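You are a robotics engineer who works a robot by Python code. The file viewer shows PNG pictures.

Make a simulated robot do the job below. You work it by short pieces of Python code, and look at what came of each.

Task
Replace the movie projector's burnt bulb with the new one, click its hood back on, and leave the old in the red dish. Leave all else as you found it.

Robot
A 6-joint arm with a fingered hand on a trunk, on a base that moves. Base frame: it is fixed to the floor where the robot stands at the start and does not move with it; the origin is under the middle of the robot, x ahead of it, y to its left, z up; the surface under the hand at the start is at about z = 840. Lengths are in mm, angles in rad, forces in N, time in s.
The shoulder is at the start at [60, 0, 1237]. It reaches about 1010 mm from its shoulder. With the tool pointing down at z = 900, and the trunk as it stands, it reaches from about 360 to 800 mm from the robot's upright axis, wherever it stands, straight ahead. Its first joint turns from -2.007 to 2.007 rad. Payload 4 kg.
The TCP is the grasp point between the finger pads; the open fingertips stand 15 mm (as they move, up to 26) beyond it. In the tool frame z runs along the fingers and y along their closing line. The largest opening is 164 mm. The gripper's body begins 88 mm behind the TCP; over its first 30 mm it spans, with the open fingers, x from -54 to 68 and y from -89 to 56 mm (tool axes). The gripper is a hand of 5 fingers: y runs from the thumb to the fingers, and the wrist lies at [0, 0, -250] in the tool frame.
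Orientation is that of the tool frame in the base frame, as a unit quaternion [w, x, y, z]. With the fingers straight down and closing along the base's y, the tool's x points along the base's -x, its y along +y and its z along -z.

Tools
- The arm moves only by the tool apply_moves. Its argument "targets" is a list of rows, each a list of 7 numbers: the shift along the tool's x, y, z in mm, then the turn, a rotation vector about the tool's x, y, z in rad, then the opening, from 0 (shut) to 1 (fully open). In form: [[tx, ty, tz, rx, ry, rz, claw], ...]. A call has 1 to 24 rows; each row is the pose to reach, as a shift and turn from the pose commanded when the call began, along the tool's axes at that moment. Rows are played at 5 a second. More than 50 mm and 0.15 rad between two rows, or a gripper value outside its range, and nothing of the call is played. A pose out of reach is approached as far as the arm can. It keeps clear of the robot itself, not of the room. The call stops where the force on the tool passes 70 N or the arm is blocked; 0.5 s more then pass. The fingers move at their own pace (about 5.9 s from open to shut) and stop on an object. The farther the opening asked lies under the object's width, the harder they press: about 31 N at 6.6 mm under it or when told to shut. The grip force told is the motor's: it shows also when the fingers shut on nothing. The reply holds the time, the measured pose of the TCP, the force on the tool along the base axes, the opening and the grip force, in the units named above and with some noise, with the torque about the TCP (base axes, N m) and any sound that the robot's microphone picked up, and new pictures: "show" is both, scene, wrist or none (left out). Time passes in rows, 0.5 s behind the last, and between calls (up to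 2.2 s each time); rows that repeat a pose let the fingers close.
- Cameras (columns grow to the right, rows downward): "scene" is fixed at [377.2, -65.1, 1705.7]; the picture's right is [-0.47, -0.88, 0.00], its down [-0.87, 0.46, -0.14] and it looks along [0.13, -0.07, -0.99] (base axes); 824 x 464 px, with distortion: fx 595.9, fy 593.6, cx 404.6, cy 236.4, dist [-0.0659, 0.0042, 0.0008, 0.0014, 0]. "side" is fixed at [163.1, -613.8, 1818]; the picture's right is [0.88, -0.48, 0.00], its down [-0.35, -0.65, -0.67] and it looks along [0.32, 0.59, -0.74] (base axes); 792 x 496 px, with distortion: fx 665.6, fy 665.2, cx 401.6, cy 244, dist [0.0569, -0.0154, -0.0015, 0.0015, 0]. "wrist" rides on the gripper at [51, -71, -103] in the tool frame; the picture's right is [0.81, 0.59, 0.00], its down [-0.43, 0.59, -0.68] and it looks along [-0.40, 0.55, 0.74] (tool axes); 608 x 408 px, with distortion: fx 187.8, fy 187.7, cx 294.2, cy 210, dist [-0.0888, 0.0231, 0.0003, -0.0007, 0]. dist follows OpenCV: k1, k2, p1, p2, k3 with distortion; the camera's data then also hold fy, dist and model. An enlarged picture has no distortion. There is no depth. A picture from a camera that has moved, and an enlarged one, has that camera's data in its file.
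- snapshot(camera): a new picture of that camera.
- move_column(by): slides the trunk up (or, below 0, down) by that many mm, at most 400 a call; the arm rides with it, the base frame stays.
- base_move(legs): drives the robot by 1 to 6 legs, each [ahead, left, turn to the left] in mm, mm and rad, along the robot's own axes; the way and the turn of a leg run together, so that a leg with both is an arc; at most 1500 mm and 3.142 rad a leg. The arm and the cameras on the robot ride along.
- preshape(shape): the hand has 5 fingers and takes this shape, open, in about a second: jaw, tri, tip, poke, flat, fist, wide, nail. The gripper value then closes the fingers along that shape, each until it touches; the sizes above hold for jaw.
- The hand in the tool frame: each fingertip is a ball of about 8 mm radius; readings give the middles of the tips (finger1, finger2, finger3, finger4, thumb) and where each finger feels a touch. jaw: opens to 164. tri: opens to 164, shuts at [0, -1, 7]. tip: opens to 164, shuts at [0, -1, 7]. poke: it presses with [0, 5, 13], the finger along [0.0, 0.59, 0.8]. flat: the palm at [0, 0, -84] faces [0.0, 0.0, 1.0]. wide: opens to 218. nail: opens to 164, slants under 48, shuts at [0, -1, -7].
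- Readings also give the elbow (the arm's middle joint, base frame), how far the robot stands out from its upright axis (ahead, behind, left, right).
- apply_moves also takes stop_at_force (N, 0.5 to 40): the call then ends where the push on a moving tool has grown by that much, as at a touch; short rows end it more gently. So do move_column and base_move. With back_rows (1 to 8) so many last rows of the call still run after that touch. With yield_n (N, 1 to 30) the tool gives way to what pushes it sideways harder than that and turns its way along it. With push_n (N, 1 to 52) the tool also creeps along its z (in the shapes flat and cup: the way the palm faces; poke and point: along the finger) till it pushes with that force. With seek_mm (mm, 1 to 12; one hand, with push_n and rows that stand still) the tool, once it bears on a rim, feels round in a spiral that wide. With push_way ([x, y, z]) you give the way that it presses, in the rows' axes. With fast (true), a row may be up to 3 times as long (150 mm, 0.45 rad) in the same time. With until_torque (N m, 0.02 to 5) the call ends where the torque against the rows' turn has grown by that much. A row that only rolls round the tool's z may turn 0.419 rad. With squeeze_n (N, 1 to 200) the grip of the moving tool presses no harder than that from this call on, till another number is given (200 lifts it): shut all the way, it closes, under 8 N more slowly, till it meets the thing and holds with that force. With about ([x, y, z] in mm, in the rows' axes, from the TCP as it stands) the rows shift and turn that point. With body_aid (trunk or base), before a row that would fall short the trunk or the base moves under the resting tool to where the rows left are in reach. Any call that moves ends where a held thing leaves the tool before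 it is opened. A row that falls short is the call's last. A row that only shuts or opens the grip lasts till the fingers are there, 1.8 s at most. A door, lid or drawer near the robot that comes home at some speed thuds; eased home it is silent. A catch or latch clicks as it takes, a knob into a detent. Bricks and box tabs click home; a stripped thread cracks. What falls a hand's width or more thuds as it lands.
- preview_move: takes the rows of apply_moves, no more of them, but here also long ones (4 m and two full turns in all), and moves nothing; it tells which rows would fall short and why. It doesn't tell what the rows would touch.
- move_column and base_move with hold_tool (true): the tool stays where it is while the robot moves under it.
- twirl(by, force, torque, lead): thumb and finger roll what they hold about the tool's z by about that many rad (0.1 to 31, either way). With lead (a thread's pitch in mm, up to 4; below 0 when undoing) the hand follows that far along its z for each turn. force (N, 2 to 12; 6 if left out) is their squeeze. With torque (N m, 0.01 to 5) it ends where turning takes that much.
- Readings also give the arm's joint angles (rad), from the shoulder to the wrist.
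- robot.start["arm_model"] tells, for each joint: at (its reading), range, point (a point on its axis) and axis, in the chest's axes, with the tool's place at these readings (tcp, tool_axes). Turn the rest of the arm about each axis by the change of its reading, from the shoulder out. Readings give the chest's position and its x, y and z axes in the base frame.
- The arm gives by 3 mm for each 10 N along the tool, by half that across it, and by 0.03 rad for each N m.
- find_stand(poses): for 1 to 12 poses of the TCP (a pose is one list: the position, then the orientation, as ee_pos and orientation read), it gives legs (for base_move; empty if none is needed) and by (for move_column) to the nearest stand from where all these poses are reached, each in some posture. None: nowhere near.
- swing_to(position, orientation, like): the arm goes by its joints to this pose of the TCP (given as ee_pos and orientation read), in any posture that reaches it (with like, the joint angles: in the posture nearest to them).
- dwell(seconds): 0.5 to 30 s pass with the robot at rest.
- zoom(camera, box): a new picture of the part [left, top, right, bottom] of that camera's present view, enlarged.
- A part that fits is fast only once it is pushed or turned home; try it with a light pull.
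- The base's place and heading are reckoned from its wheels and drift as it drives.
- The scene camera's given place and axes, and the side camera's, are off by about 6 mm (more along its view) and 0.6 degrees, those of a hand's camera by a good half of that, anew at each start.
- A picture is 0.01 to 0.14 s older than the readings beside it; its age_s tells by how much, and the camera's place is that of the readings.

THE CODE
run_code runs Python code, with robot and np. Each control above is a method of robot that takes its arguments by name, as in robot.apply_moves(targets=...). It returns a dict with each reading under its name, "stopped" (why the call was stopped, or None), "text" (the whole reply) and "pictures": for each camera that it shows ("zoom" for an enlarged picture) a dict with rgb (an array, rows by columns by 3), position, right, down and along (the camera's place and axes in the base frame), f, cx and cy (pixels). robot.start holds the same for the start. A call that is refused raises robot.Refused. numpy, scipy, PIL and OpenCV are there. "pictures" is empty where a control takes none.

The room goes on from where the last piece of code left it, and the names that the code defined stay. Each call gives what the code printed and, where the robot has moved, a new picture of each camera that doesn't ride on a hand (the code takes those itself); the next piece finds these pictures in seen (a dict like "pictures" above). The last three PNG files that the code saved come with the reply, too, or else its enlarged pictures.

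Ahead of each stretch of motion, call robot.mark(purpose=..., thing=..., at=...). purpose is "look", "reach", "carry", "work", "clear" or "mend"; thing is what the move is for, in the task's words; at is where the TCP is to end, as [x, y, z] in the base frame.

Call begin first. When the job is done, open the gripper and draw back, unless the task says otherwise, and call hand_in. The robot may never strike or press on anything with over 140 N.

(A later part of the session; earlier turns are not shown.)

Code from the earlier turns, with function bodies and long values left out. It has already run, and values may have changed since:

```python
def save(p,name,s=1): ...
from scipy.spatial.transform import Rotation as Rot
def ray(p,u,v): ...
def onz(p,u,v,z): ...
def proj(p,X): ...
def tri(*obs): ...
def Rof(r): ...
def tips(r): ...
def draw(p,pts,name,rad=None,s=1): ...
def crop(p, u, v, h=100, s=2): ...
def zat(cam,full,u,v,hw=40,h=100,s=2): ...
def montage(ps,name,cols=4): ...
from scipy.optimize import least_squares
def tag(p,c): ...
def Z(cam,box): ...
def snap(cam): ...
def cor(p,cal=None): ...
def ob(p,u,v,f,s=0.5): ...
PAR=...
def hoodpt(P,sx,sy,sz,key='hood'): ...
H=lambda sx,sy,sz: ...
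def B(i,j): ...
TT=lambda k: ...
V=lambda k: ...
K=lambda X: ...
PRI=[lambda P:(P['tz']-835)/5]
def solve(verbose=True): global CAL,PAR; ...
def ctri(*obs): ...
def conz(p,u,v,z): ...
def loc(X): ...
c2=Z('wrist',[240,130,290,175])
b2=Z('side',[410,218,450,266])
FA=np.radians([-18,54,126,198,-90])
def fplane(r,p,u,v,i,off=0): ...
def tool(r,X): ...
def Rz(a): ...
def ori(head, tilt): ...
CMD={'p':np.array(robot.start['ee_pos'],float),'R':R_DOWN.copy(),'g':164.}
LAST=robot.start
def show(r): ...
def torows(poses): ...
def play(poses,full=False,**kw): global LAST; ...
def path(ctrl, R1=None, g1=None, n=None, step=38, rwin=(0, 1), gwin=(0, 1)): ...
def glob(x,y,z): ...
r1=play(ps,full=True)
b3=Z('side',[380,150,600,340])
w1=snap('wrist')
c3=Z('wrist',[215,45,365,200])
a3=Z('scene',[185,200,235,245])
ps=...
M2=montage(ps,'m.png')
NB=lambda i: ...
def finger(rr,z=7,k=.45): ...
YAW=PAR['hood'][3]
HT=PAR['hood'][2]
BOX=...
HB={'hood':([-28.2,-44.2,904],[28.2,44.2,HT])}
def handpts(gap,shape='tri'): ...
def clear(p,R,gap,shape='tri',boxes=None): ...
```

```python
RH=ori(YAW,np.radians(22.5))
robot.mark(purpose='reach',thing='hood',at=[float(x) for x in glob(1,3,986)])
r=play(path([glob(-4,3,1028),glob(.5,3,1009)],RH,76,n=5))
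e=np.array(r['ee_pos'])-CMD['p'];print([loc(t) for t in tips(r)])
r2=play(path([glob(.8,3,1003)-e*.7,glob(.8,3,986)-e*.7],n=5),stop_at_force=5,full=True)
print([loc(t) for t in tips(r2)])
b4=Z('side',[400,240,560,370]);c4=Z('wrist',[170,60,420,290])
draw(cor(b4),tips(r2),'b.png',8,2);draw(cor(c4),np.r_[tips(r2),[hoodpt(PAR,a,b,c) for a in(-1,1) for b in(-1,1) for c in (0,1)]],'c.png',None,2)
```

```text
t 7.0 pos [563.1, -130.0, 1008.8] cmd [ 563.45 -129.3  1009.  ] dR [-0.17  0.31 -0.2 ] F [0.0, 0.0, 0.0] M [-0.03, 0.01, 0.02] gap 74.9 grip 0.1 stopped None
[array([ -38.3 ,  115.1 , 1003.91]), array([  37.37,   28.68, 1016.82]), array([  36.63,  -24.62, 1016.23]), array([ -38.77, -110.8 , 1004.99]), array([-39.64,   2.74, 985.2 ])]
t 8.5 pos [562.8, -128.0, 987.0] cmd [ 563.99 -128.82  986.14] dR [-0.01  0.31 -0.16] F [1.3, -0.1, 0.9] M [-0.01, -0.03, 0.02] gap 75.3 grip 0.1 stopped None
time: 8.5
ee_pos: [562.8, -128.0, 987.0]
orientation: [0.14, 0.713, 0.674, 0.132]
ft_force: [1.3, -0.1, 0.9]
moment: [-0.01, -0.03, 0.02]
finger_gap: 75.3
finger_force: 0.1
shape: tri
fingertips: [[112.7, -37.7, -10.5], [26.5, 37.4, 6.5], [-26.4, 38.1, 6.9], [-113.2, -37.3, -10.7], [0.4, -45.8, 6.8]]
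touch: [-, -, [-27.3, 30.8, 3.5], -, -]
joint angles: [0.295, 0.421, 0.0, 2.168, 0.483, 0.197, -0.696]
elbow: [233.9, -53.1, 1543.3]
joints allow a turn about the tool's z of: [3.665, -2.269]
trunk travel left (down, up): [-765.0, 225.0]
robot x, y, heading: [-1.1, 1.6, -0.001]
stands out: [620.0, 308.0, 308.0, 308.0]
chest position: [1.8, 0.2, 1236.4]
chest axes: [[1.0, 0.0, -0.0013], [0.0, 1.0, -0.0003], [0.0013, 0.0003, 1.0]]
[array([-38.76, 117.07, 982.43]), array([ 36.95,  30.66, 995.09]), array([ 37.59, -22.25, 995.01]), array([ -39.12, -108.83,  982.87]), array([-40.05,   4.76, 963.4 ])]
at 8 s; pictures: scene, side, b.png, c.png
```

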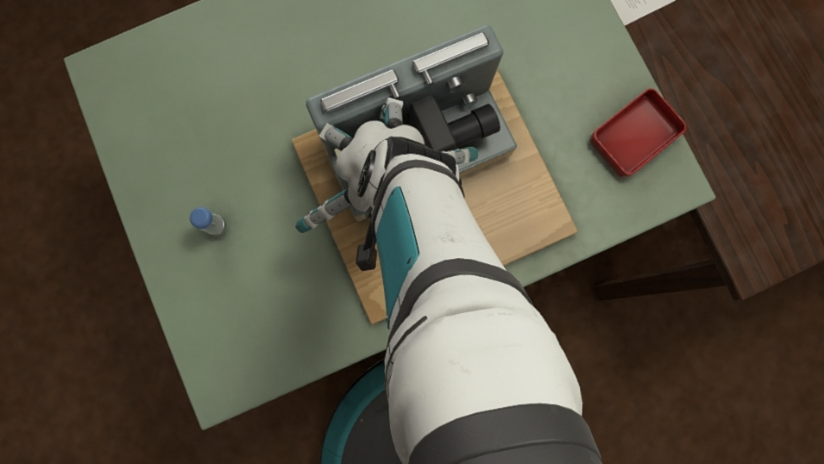

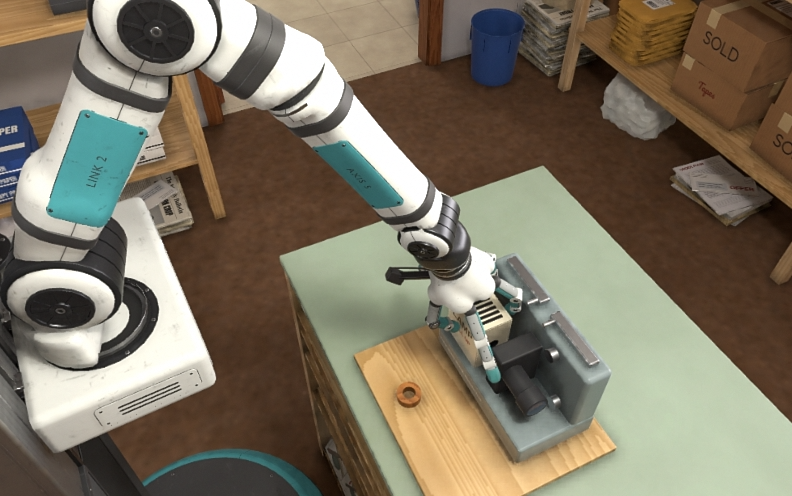

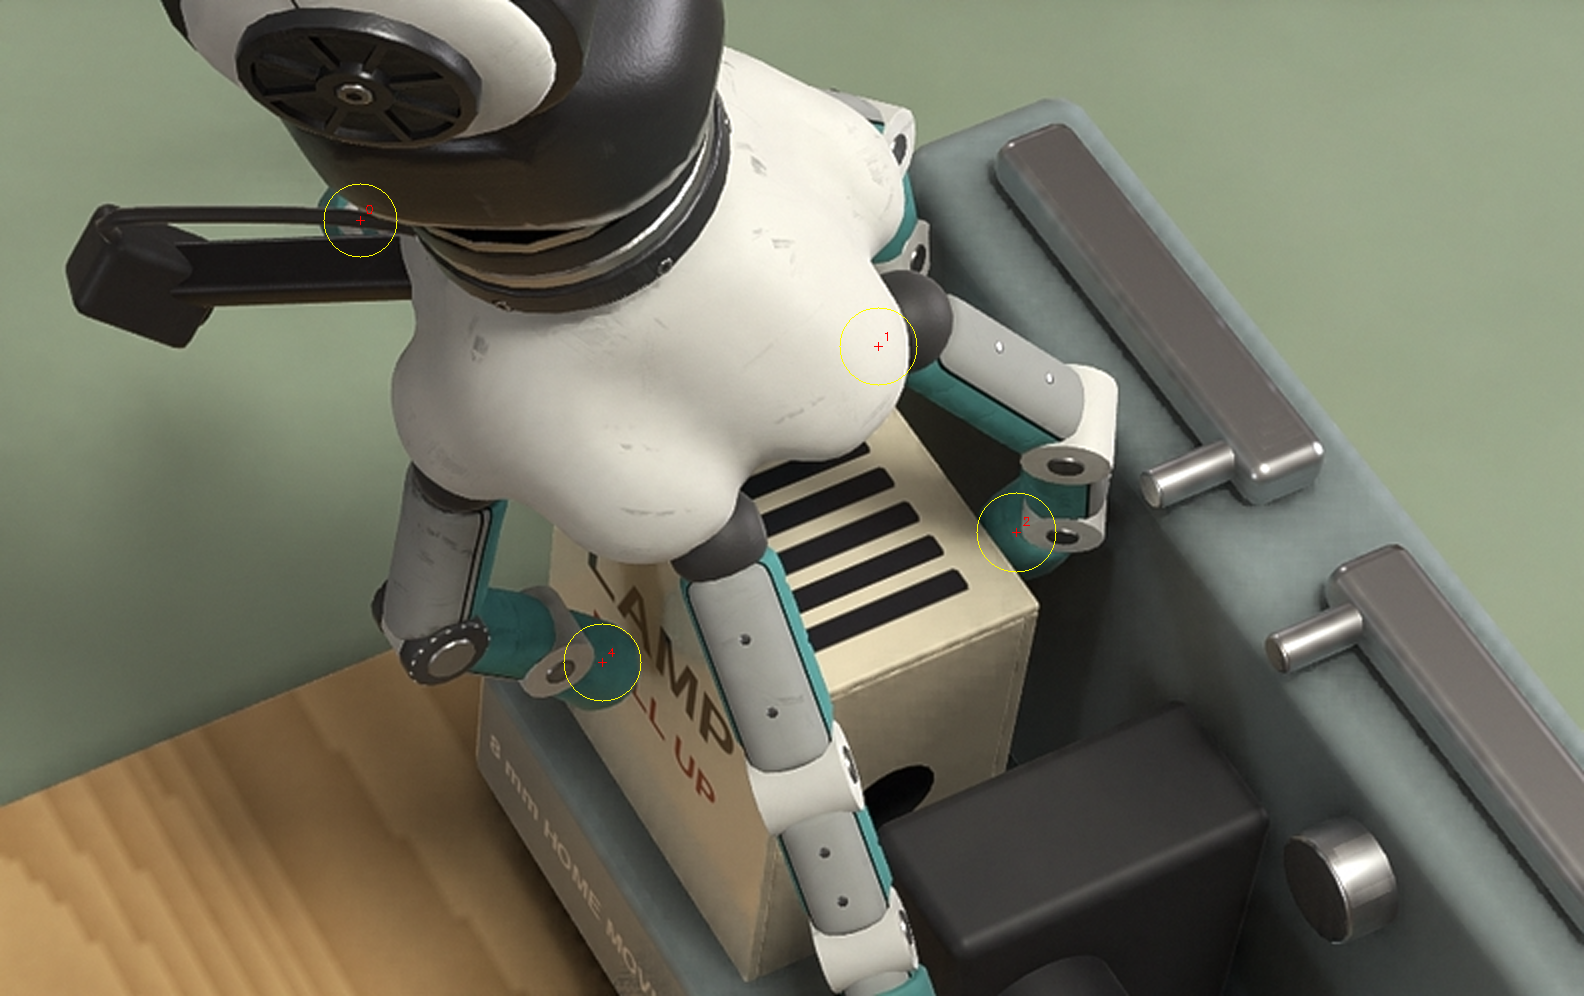

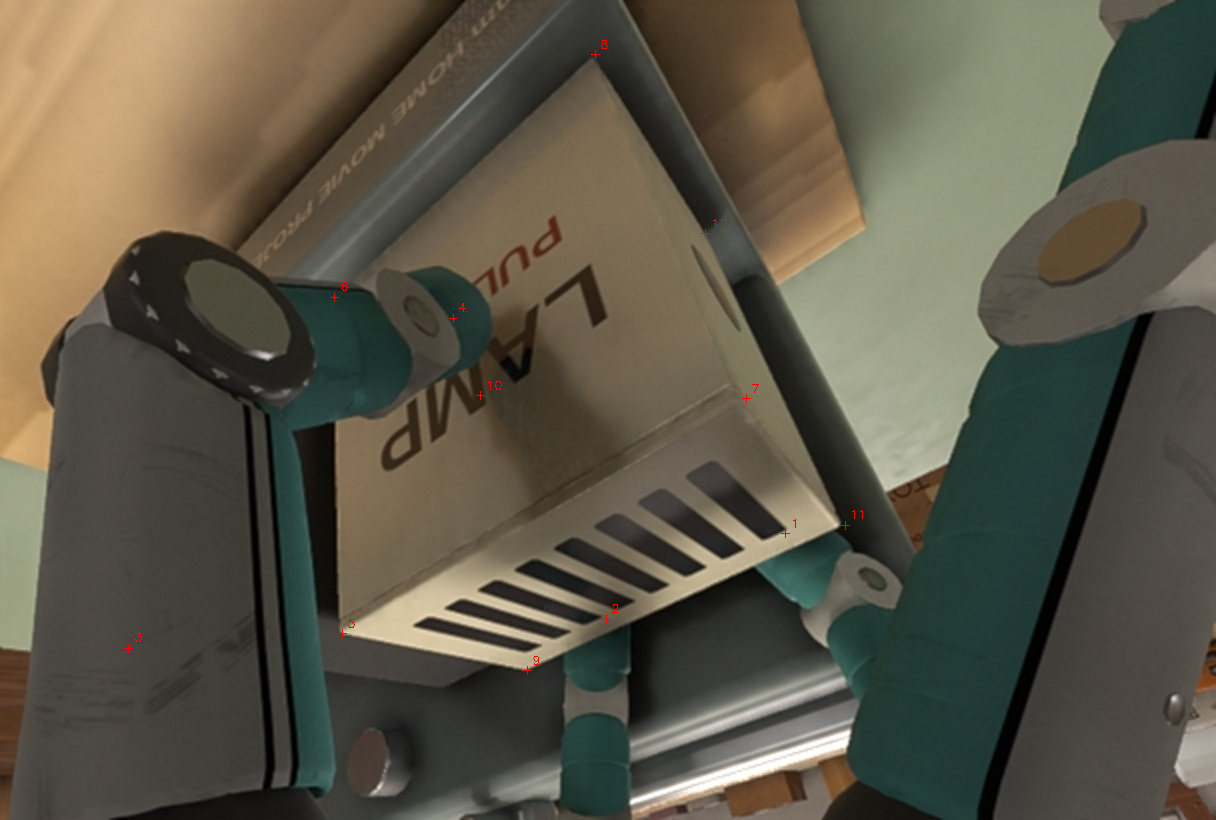

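```python
p=CMD['p']+Rz(YAW)@np.array([1.4,0,-1.5])
r3=play([(p,RH,70),(p,RH,0)],full=True,squeeze_n=28)
print([loc(t) for t in tips(r3)])
b5=Z('side',[420,250,560,390]);c5=Z('wrist',[170,60,420,290])
save(b5,'b.png');save(c5,'c.png',2)
AM=robot.start['arm_model']
def fk(q):
    T=np.eye(4)
    for i in range(7):
        a=np.array(AM['axis'][i]);
        if np.linalg.norm(a)<.5: continue
        Rm=Rot.from_rotvec(a/np.linalg.norm(a)*(q[i]-AM['at'][i])).as_matrix();pt=np.array(AM['point'][i])
        M=np.eye(4);M[:3,:3]=Rm;M[:3,3]=pt-Rm@pt;T=T@M
    return T[:3,:3]@AM['tcp']+T[:3,3]+LAST['chest position'],T[:3,:3]@np.array(AM['tool_axes']).T
def ik(p,R,q0=None,dz=0):
    q0=np.array(LAST['joint angles'] if q0 is None else q0)
    def f(q):
        a,b=fk(q);return np.r_[a+[0,0,dz]-p,300*Rot.from_matrix(b@R.T).as_rotvec(),q[2]]
    return least_squares(f,q0).x
print(fk(r3['joint angles'])[0])
for P in [(480,45,921),(500,60,921),(450,60,921),(520,30,921),(445,-270,933),(750,0,921)]: print(P,ik(np.array(P),RH),ik(np.array(P),RH,dz=-100))
```

```text
t 9.7 pos [563.1, -129.8, 983.7] cmd [ 565.39 -128.89  984.64] dR [ 0.08  0.74 -0.15] F [1.2, 1.8, 0.2] M [0.03, 0.37, 0.0] gap 65.9 grip 27.6 stopped None
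time: 9.7
ee_pos: [563.1, -129.8, 983.7]
orientation: [0.137, 0.714, 0.675, 0.13]
ft_force: [1.2, 1.8, 0.2]
moment: [0.03, 0.37, 0.0]
finger_gap: 65.9
finger_force: 27.6
shape: tri
fingertips: [[104.9, -34.2, -3.3], [21.7, 34.5, 6.1], [-22.2, 35.4, 6.1], [-106.2, -33.6, -4.4], [0.5, -37.6, 5.1]]
touch: [-, [21.3, 30.1, 5.0], [-22.7, 30.3, 3.8], -, [-0.1, -33.7, 7.3]]
joint angles: [0.297, 0.429, 0.0, 2.159, 0.463, 0.202, -0.675]
elbow: [234.8, -52.7, 1540.4]
joints allow a turn about the tool's z of: [3.665, -2.269]
trunk travel left (down, up): [-765.0, 225.0]
robot x, y, heading: [-1.1, 1.6, -0.001]
stands out: [619.0, 308.0, 308.0, 308.0]
chest position: [1.6, 0.6, 1234.8]
chest axes: [[1.0, 0.0001, -0.0016], [-0.0001, 1.0, -0.0004], [0.0016, 0.0004, 1.0]]
[array([-32.54, 107.47, 974.16]), array([ 34.54,  24.09, 990.84]), array([ 35.26, -19.82, 991.14]), array([ -32.93, -103.63,  975.26]), array([-32.85,   3.08, 965.02])]
[ 562.93 -130.71  984.86]
(480, 45, 921) [-0.16  0.46  0.    2.44  0.53 -0.16 -0.33] [-0.16  0.14  0.    2.46 -0.48  0.17  0.67]
(500, 60, 921) [-0.19  0.49 -0.    2.37  0.77 -0.13 -0.54] [-0.19  0.19  0.    2.4  -0.49  0.2   0.71]
(450, 60, 921) [-0.22  0.43  0.    2.51  0.54 -0.2  -0.28] [-0.22  0.08  0.    2.54  2.5  -0.17 -2.25]
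(520, 30, 921) [-0.1   0.51 -0.    2.32  0.65 -0.1  -0.51] [-0.1   0.22  0.    2.35 -0.31  0.19  0.45]
(445, -270, 933) [ 0.74  0.51  0.    2.25  1.29  0.25 -1.93] [ 0.74  0.24 -0.    2.27  0.67  0.4  -1.28]
(750, 0, 921) [-0.01  0.88  0.    1.53 -0.08  0.33  0.13] [-0.01  0.7  -0.    1.56 -0.05  0.49  0.11]
at 10 s; pictures: scene, side, b.png, c.png
```

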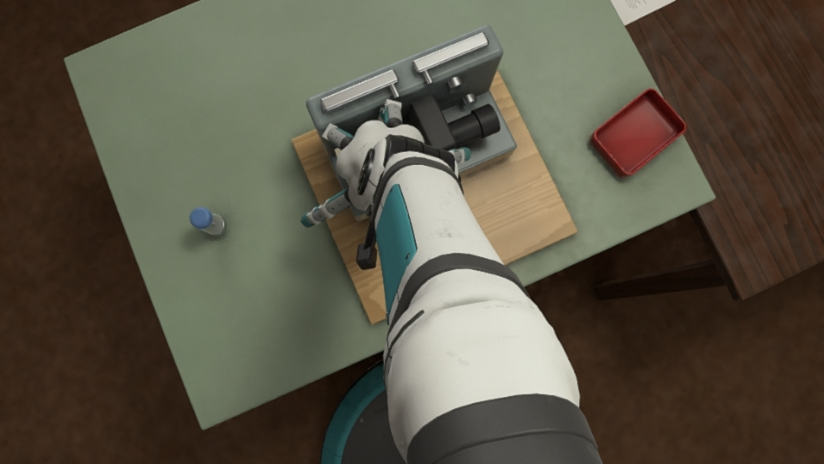

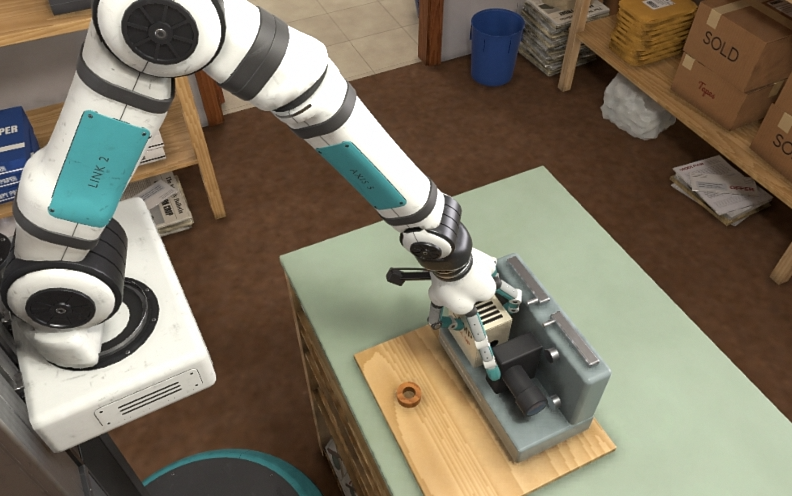

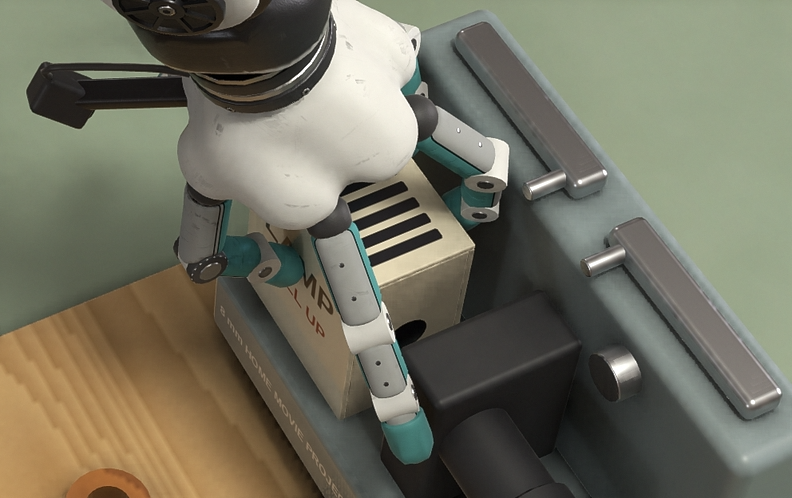

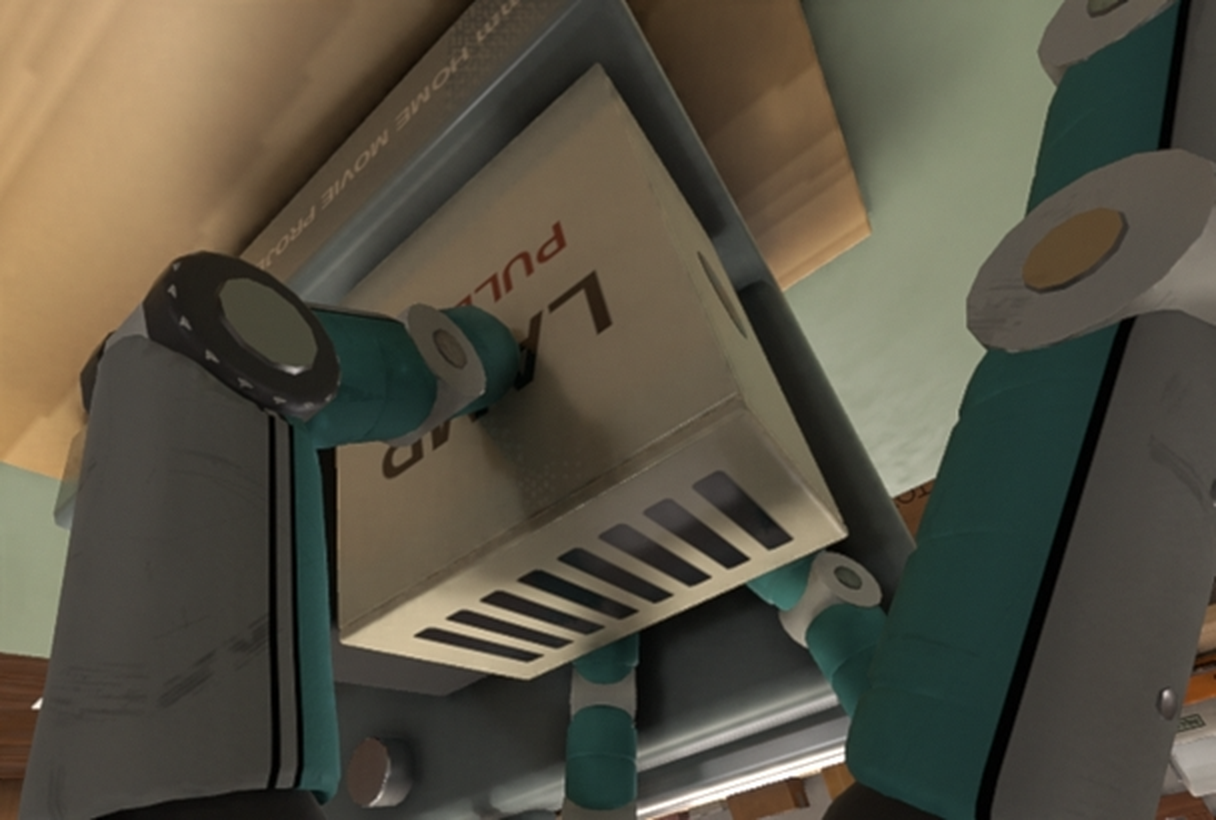

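```python
PG=CMD['p'].copy()
robot.mark(purpose='work',thing='hood',at=[float(x) for x in PG+[0,0,18]])
r4=play([(PG+[-.3,0,dz],RH,0) for dz in (2,5,9,13,16,18)],full=True)
b6=Z('side',[420,250,560,390]);c6=Z('wrist',[170,60,420,290])
save(b6,'b.png',2);save(c6,'c.png',2)
```

```text
t 11.4 pos [562.8, -128.4, 1003.1] cmd [ 565.09 -128.89 1002.64] dR [ 0.08  0.05 -0.23] F [-1.1, -1.2, -1.2] M [0.02, 0.02, -0.14] gap 64.3 grip 28.1 stopped None
time: 11.4
ee_pos: [562.8, -128.4, 1003.1]
orientation: [0.141, 0.713, 0.673, 0.134]
ft_force: [-1.1, -1.2, -1.2]
moment: [0.02, 0.02, -0.14]
finger_gap: 64.3
finger_force: 28.1
shape: tri
fingertips: [[88.5, -28.3, 4.2], [20.8, 31.3, 5.3], [-21.3, 31.4, 6.0], [-90.9, -30.3, 4.0], [0.7, -39.8, 5.9]]
touch: [-, [21.3, 25.4, 3.0], [-21.2, 26.4, 4.2], [-90.7, -24.9, 7.2], [-0.3, -35.0, 7.7]]
joint angles: [0.297, 0.384, 0.0, 2.168, 0.414, 0.225, -0.625]
elbow: [223.8, -48.3, 1547.7]
joints allow a turn about the tool's z of: [3.665, -2.443]
trunk travel left (down, up): [-765.0, 225.0]
robot x, y, heading: [-1.1, 1.6, -0.001]
stands out: [616.0, 308.0, 308.0, 308.0]
chest position: [0.4, 0.8, 1236.5]
chest axes: [[1.0, 0.0, -0.0011], [0.0, 1.0, -0.0003], [0.0011, 0.0003, 1.0]]
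heard: pop
at 11 s; pictures: scene, side, b.png, c.png
```

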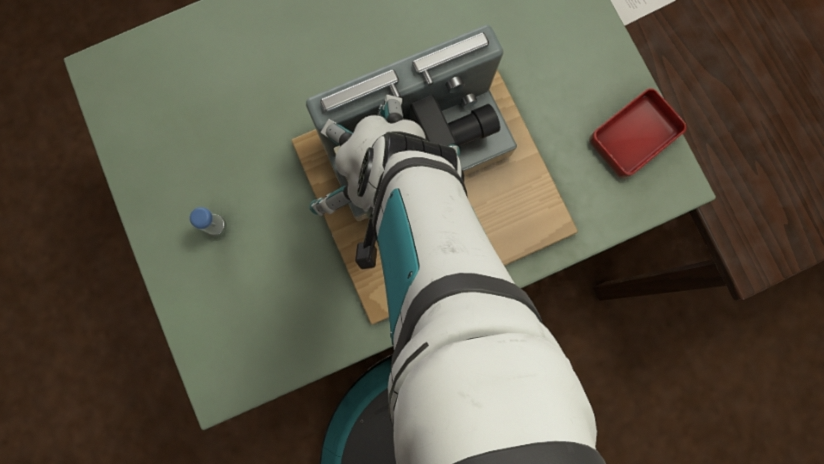

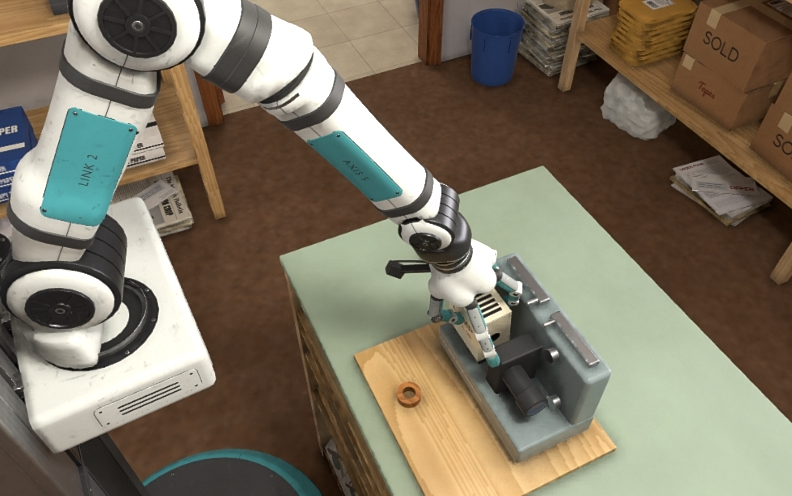

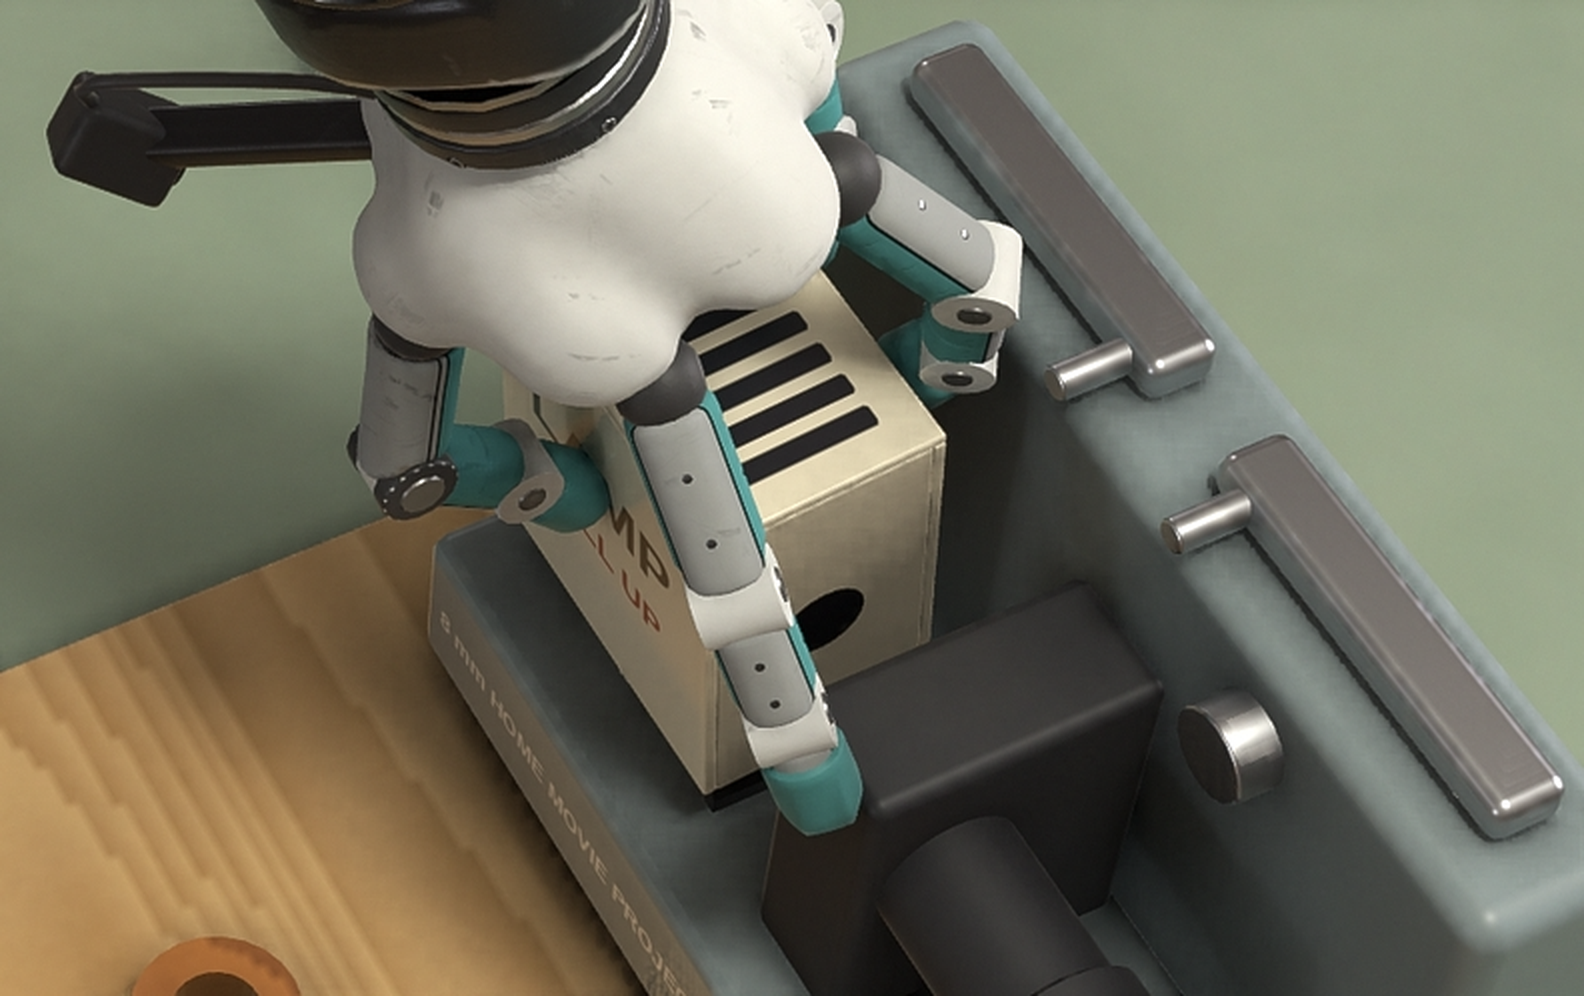

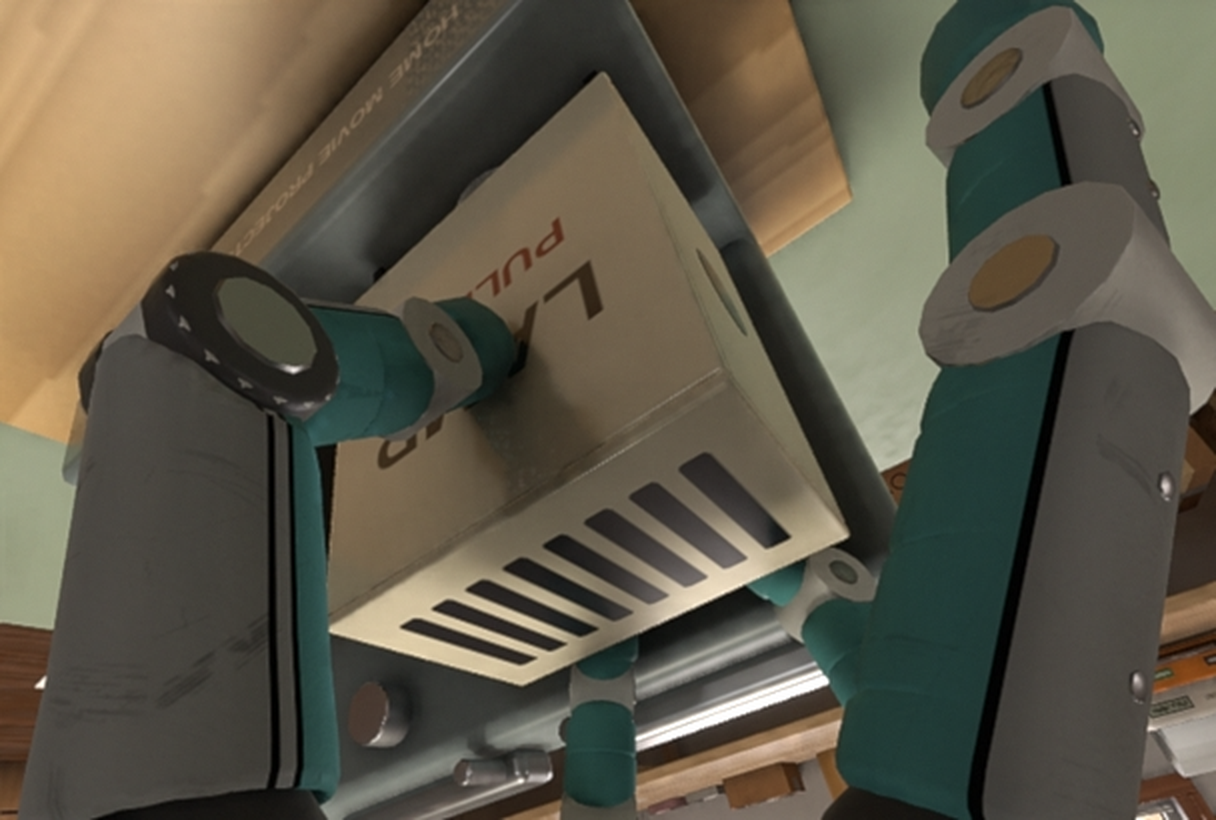

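```python
for u,v,f in [(598,62,H(-1,1,1)),(849,532,H(1,1,0)),(528,681,H(1,-1,0)),(742,402,H(-1,1,0)),(339,644,H(-1,-1,0))]: ob(c5,u/2,v/2,f,.5)
for u,v,f in [(592,55,H(-1,1,1)),(842,523,H(1,1,0)),(526,672,H(1,-1,0)),(736,390,H(-1,1,0)),(338,632,H(-1,-1,0))]: ob(c4,u/2,v/2,f,.5)
tc=np.array(r2['ee_pos'])+Rof(r2)@np.array([-27.3,30.8,3.5])
PRI.append(lambda P:(((tc[:2]-P['hood'][:2])@[np.cos(P['hood'][3]),np.sin(P['hood'][3])])-P['hood'][4]/2)/.5)
solve();YAW=PAR['hood'][3];HT=PAR['hood'][2]
def hc(s): d=PAR['hood'];return np.array([s[0]*d[4]/2,s[1]*d[5]/2,-s[2]*d[6]])
def fithood(obs,p0=None):
    rays=[(ray(cor(p),u,v),hc(s)) for p,u,v,s in obs]
    def f(x):
        R=Rz(YAW)@Rot.from_rotvec(x[3:]).as_matrix();o_=[]
        for (o,d),c in rays: e=R@c+x[:3]-o;o_.append(e-d*(e@d))
        return np.concatenate(o_)
    s=least_squares(f,np.r_[np.array(LAST['ee_pos'])+[0,0,19] if p0 is None else p0,0,0,0],x_scale=[1,1,1,.01,.01,.01])
    R=Rz(YAW)@Rot.from_rotvec(s.x[3:]).as_matrix()
    print('top',s.x[:3],loc(s.x[:3]),'bottom',loc(s.x[:3]+R@hc((0,0,1))),'rot deg',np.degrees(s.x[3:]),'res',np.linalg.norm(s.fun.reshape(-1,3),axis=1).round(1))
    return s.x[:3],R
o6=[(c6,u/2,v/2,s) for u,v,s in [(606,70,(-1,1,1)),(851,534,(1,1,0)),(522,686,(1,-1,0)),(725,374,(-1,1,0)),(328,631,(-1,-1,0))]]
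fithood(o6)
hp,hR=fithood(o6+[(b6,946/2,436/2,(1,-1,0)),(b6,706/2,796/2,(-1,-1,1))])
print(loc(conz(b6,710/2,812/2,904)))
```

```text
res [0.6 0.6 0.3 0.1 0.5 0.5 0.4 0.5 0.1 0.3 0.3 0.5 0.2 0.6 0.  0.  0.2 0.7 0.  0.  0.2 0.2 0.2 0.8 0.2 0.2 1.9 0.1 0.1 0.4 0.3 0.4 0.1 1.7 3.1 1.6 0.4
 1.1 1.7 0.6 0.1 0.3 0.5 1.  0.3 0.6 0.3 0.4 0.5 0.1 0.1 0.1 0.1 0.  0.2 1.6 1.2 1.3 0.8 1.  0.7 0.8 0.9 1.5 0.7]
scene [0.78 3.41 4.31] [-0.06  0.51 -1.01]
side [-0.11 -0.62 -4.08] [-0.21 -0.01  0.15]
wrist [1.78 1.26 2.22] [ 0.05 -0.13 -0.1 ]
hood [ 563.326 -132.616 1002.427   -0.051   56.838   88.59    98.88 ] [0.32 0.49 1.11 0.   0.26 0.34 0.64]
tz [836.927] [3.1]
bz [851.414] [1.83]
t0 [365.236 249.869] [1.44 2.23]
t1 [971.784 217.026] [3.06 2.28]
t2 [ 322.651 -573.926] [2.16 2.98]
bd [388.831 -31.106  -0.05  293.864 324.155] [0.64 0.68 0.   1.18 1.16]
ring [ 430.813 -145.654  867.868] [0.61 0.67 1.93]
nb [615.388 107.891 923.809] [0.97 0.88 2.26]
pin0 [ 608.109 -182.964 1032.63 ] [0.83 0.82 1.44]
pin1 [ 605.757 -225.764 1032.667] [0.82 0.91 1.42]
nbz [920.488 864.408] [2.09 2.27]
top [ 558.54 -132.73 1022.06] [  -4.77   -0.36 1022.06] bottom [  4.97  -0.21 923.66] rot deg [ 0.03 -5.65  1.12] res [0.5 0.3 0.5 0.5 0.8]
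top [ 558.61 -132.72 1021.94] [  -4.71   -0.35 1021.94] bottom [  4.19  -0.53 923.46] rot deg [-0.13 -5.16  0.59] res [0.7 0.1 0.3 0.8 0.9 0.2 0.6]
[-18.92 -40.83 904.  ]
at 11 s; pictures: none, as the robot has not moved
```

```python
RH2=ori(YAW,np.radians(17))
p0=CMD['p'].copy()
ps=path([p0+[-1,0,25],p0+[-1,0,60],p0+[-1,0,108],[450,-262,1112],[450,-262,1030],[450,-262,958]],RH2,0,n=20,rwin=(0,.2))
print(np.array([p for p,_,_ in ps]).round(0).tolist())
print(robot.preview_move(targets=torows(ps))['text'])
robot.mark(purpose='carry',thing='hood',at=[450.,-262.,932.])
r5=play(ps,full=True)
b7=Z('side',[440,280,540,380]);c7=Z('wrist',[170,60,420,290]);a7=Z('scene',[335,130,435,215])
save(a7,'a.png',2);save(b7,'b.png',2);save(c7,'c.png',2)
```

```text
[[565.0, -129.0, 1005.0], [565.0, -129.0, 1013.0], [564.0, -129.0, 1027.0], [564.0, -129.0, 1045.0], [564.0, -129.0, 1069.0], [562.0, -132.0, 1095.0], [546.0, -150.0, 1106.0], [529.0, -170.0, 1110.0], [512.0, -190.0, 1111.0], [494.0, -210.0, 1111.0], [477.0, -230.0, 1108.0], [461.0, -249.0, 1099.0], [450.0, -261.0, 1078.0], [450.0, -262.0, 1052.0], [450.0, -262.0, 1025.0], [450.0, -262.0, 1001.0], [450.0, -262.0, 982.0], [450.0, -262.0, 969.0], [450.0, -262.0, 961.0], [450.0, -262.0, 958.0]]
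every row is in reach
fingertips at the last pose, as now bent (base frame): [[427.0, -172.0, 945.0], [481.0, -243.0, 963.0], [480.0, -285.0, 963.0], [416.0, -352.0, 946.0], [413.0, -260.0, 941.0]]
t 15.8 pos [449.5, -262.0, 959.3] cmd [ 450. -262.  958.] dR [-0.24 -0.08  0.1 ] F [0.2, 0.6, -0.1] M [0.02, -0.02, -0.03] gap 64.4 grip 28.5 stopped None
time: 15.8
ee_pos: [449.5, -262.0, 959.3]
orientation: [0.109, 0.716, 0.682, 0.101]
ft_force: [0.2, 0.6, -0.1]
moment: [0.02, -0.02, -0.03]
finger_gap: 64.4
finger_force: 28.5
shape: tri
fingertips: [[88.5, -28.3, 4.2], [22.0, 30.2, 5.5], [-22.9, 30.5, 4.5], [-89.2, -29.3, 5.2], [-0.2, -41.2, 5.0]]
touch: [-, [21.5, 25.2, 4.2], [-23.1, 25.6, 4.1], -, [-0.1, -35.5, 8.1]]
joint angles: [0.688, 0.44, 0.0, 2.222, 0.654, 0.291, -1.251]
elbow: [200.5, -119.1, 1538.9]
joints allow a turn about the tool's z of: [4.189, -1.745]
trunk travel left (down, up): [-765.0, 225.0]
robot x, y, heading: [-1.1, 1.6, -0.001]
stands out: [505.0, 308.0, 308.0, 363.0]
chest position: [1.1, -0.7, 1235.5]
chest axes: [[1.0, 0.0, -0.001], [0.0, 1.0, 0.0002], [0.001, -0.0002, 1.0]]
at 16 s; pictures: scene, side, a.png, b.png, c.png
```

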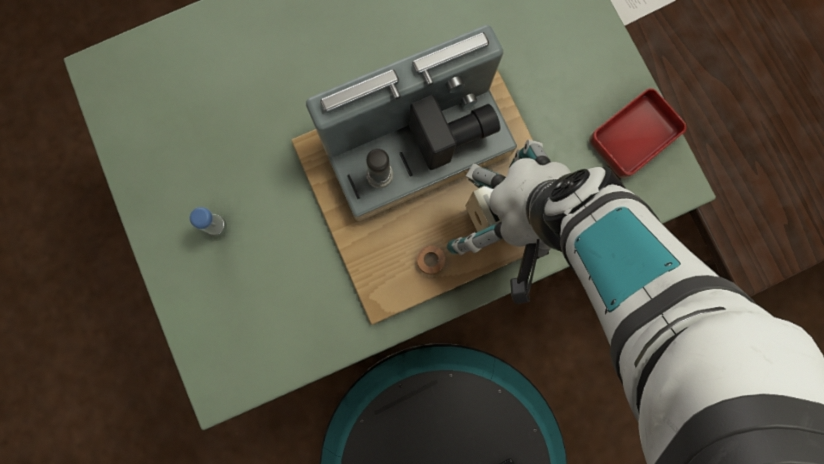

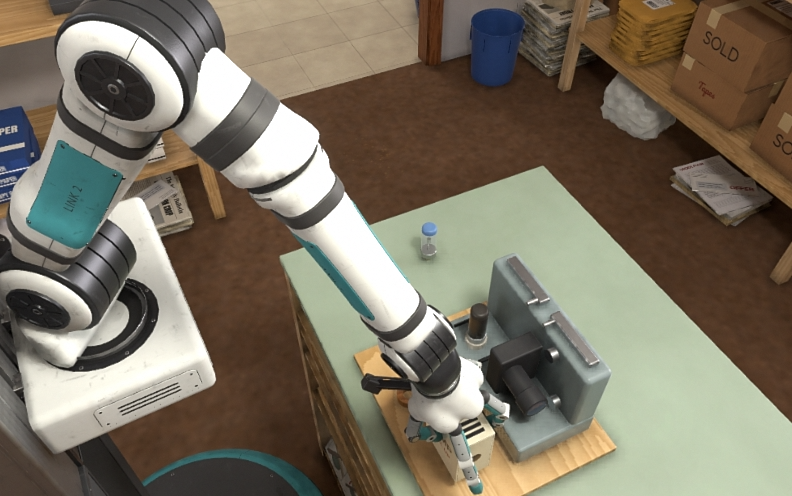

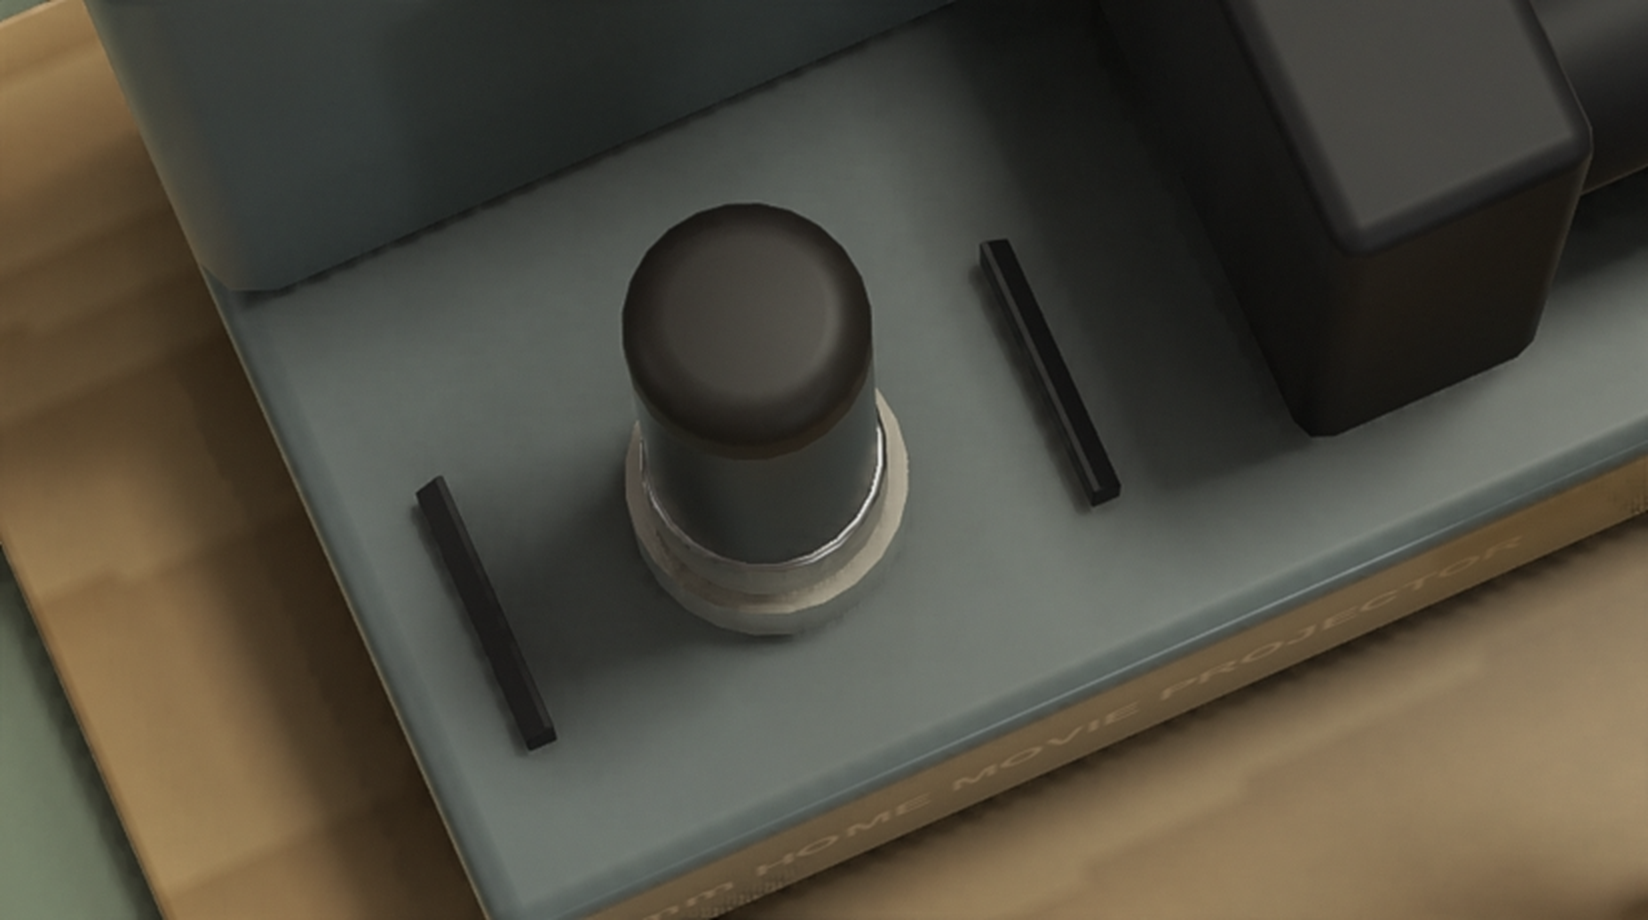

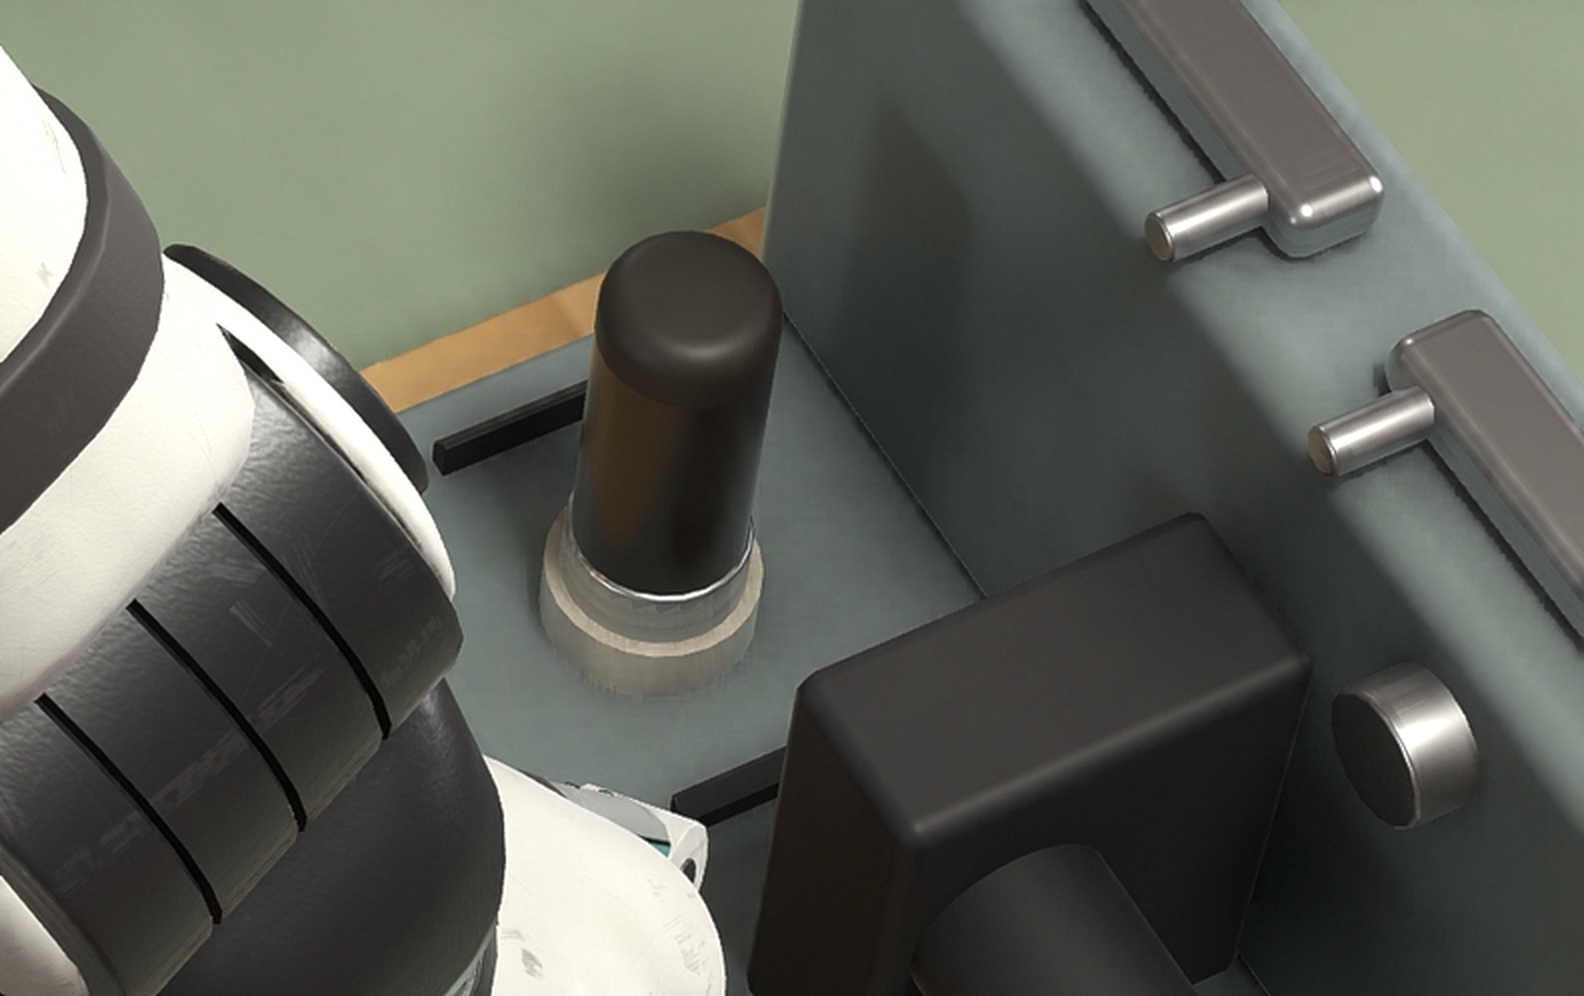

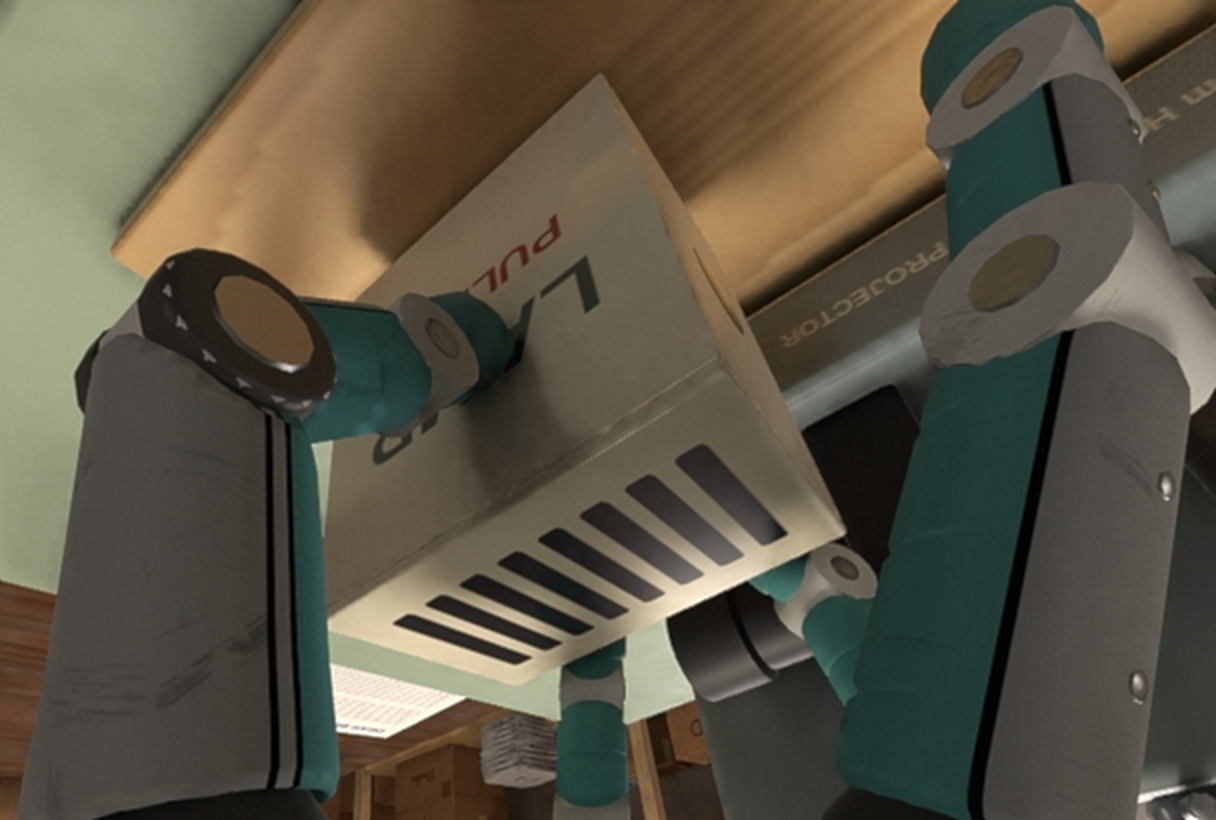

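```python
o7=[(c7,u/2,v/2,s) for u,v,s in [(602,71,(-1,1,1)),(848,532,(1,1,0)),(517,687,(1,-1,0)),(722,364,(-1,1,0))]]
hp,hR=fithood(o7)
b8=Z('side',[420,400,530,496]);draw(cor(b8),[hp+hR@hc((a,b,c)) for a in(-1,1) for b in(-1,1) for c in (0,1)],'b.png',None,2)
X,e=ctri((a7,747/2,324/2),(b7,688/2,316/2));print('old cap',X,loc(X),e,'dia',249/2/a7['f']*((X-cor(a7)['position'])@a7['along']))
X,e=ctri((a7,767/2,474/2),(b7,652/2,573/2));print('socket top',X,loc(X),e,'dia',283/2/a7['f']*((X-cor(a7)['position'])@a7['along']))
X,e=ctri((a7,763/2,442/2),(b7,661/2,529/2));print('collar top',X,loc(X),e)
for n,a,b in [('railL top near-in',(554,725),(446,449)),('railL bottom near-in',(556,740),(443,476)),('railR top near-in',(1094,491),(674,795))]:
    X,e=ctri((a7,a[0]/2,a[1]/2),(b7,b[0]/2,b[1]/2));print(n,loc(X),e)
for u,v in [(419,487),(441,477),(530,735),(554,725),(982,244),(1005,239),(1094,491),(1119,483)]: print(loc(conz(a7,u/2,v/2,909.5)))
```

```text
top [ 443.31 -264.98  978.6 ] [-113.12 -138.31  978.6 ] bottom [-110.93 -139.07  879.74] rot deg [-0.45 -1.26  1.01] res [0.1 0.2 0.1 0. ]
old cap [ 563.04 -132.5   983.52] [ -0.29   0.1  983.52] [0.3, 0.3] dia 28.763483577896633
socket top [ 563.   -132.69  913.14] [ -0.32  -0.09 913.14] [0.3, 0.3] dia 35.774891912709066
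collar top [ 563.65 -132.92  925.69] [  0.33  -0.29 925.69] [0.6, 0.6]
railL top near-in [-18.41  37.24 911.52] [0.0, 0.0]
railL bottom near-in [-18.39  37.54 903.31] [0.1, 0.1]
railR top near-in [-18.18 -37.33 911.21] [0.1, 0.1]
[ 17.24  40.56 909.5 ]
[ 17.3   37.49 909.5 ]
[-17.9   40.46 909.5 ]
[-17.95  37.18 909.5 ]
[ 17.35 -37.66 909.5 ]
[ 16.76 -40.61 909.5 ]
[-17.95 -37.5  909.5 ]
[-18.29 -40.83 909.5 ]
at 16 s; pictures: b.png
```

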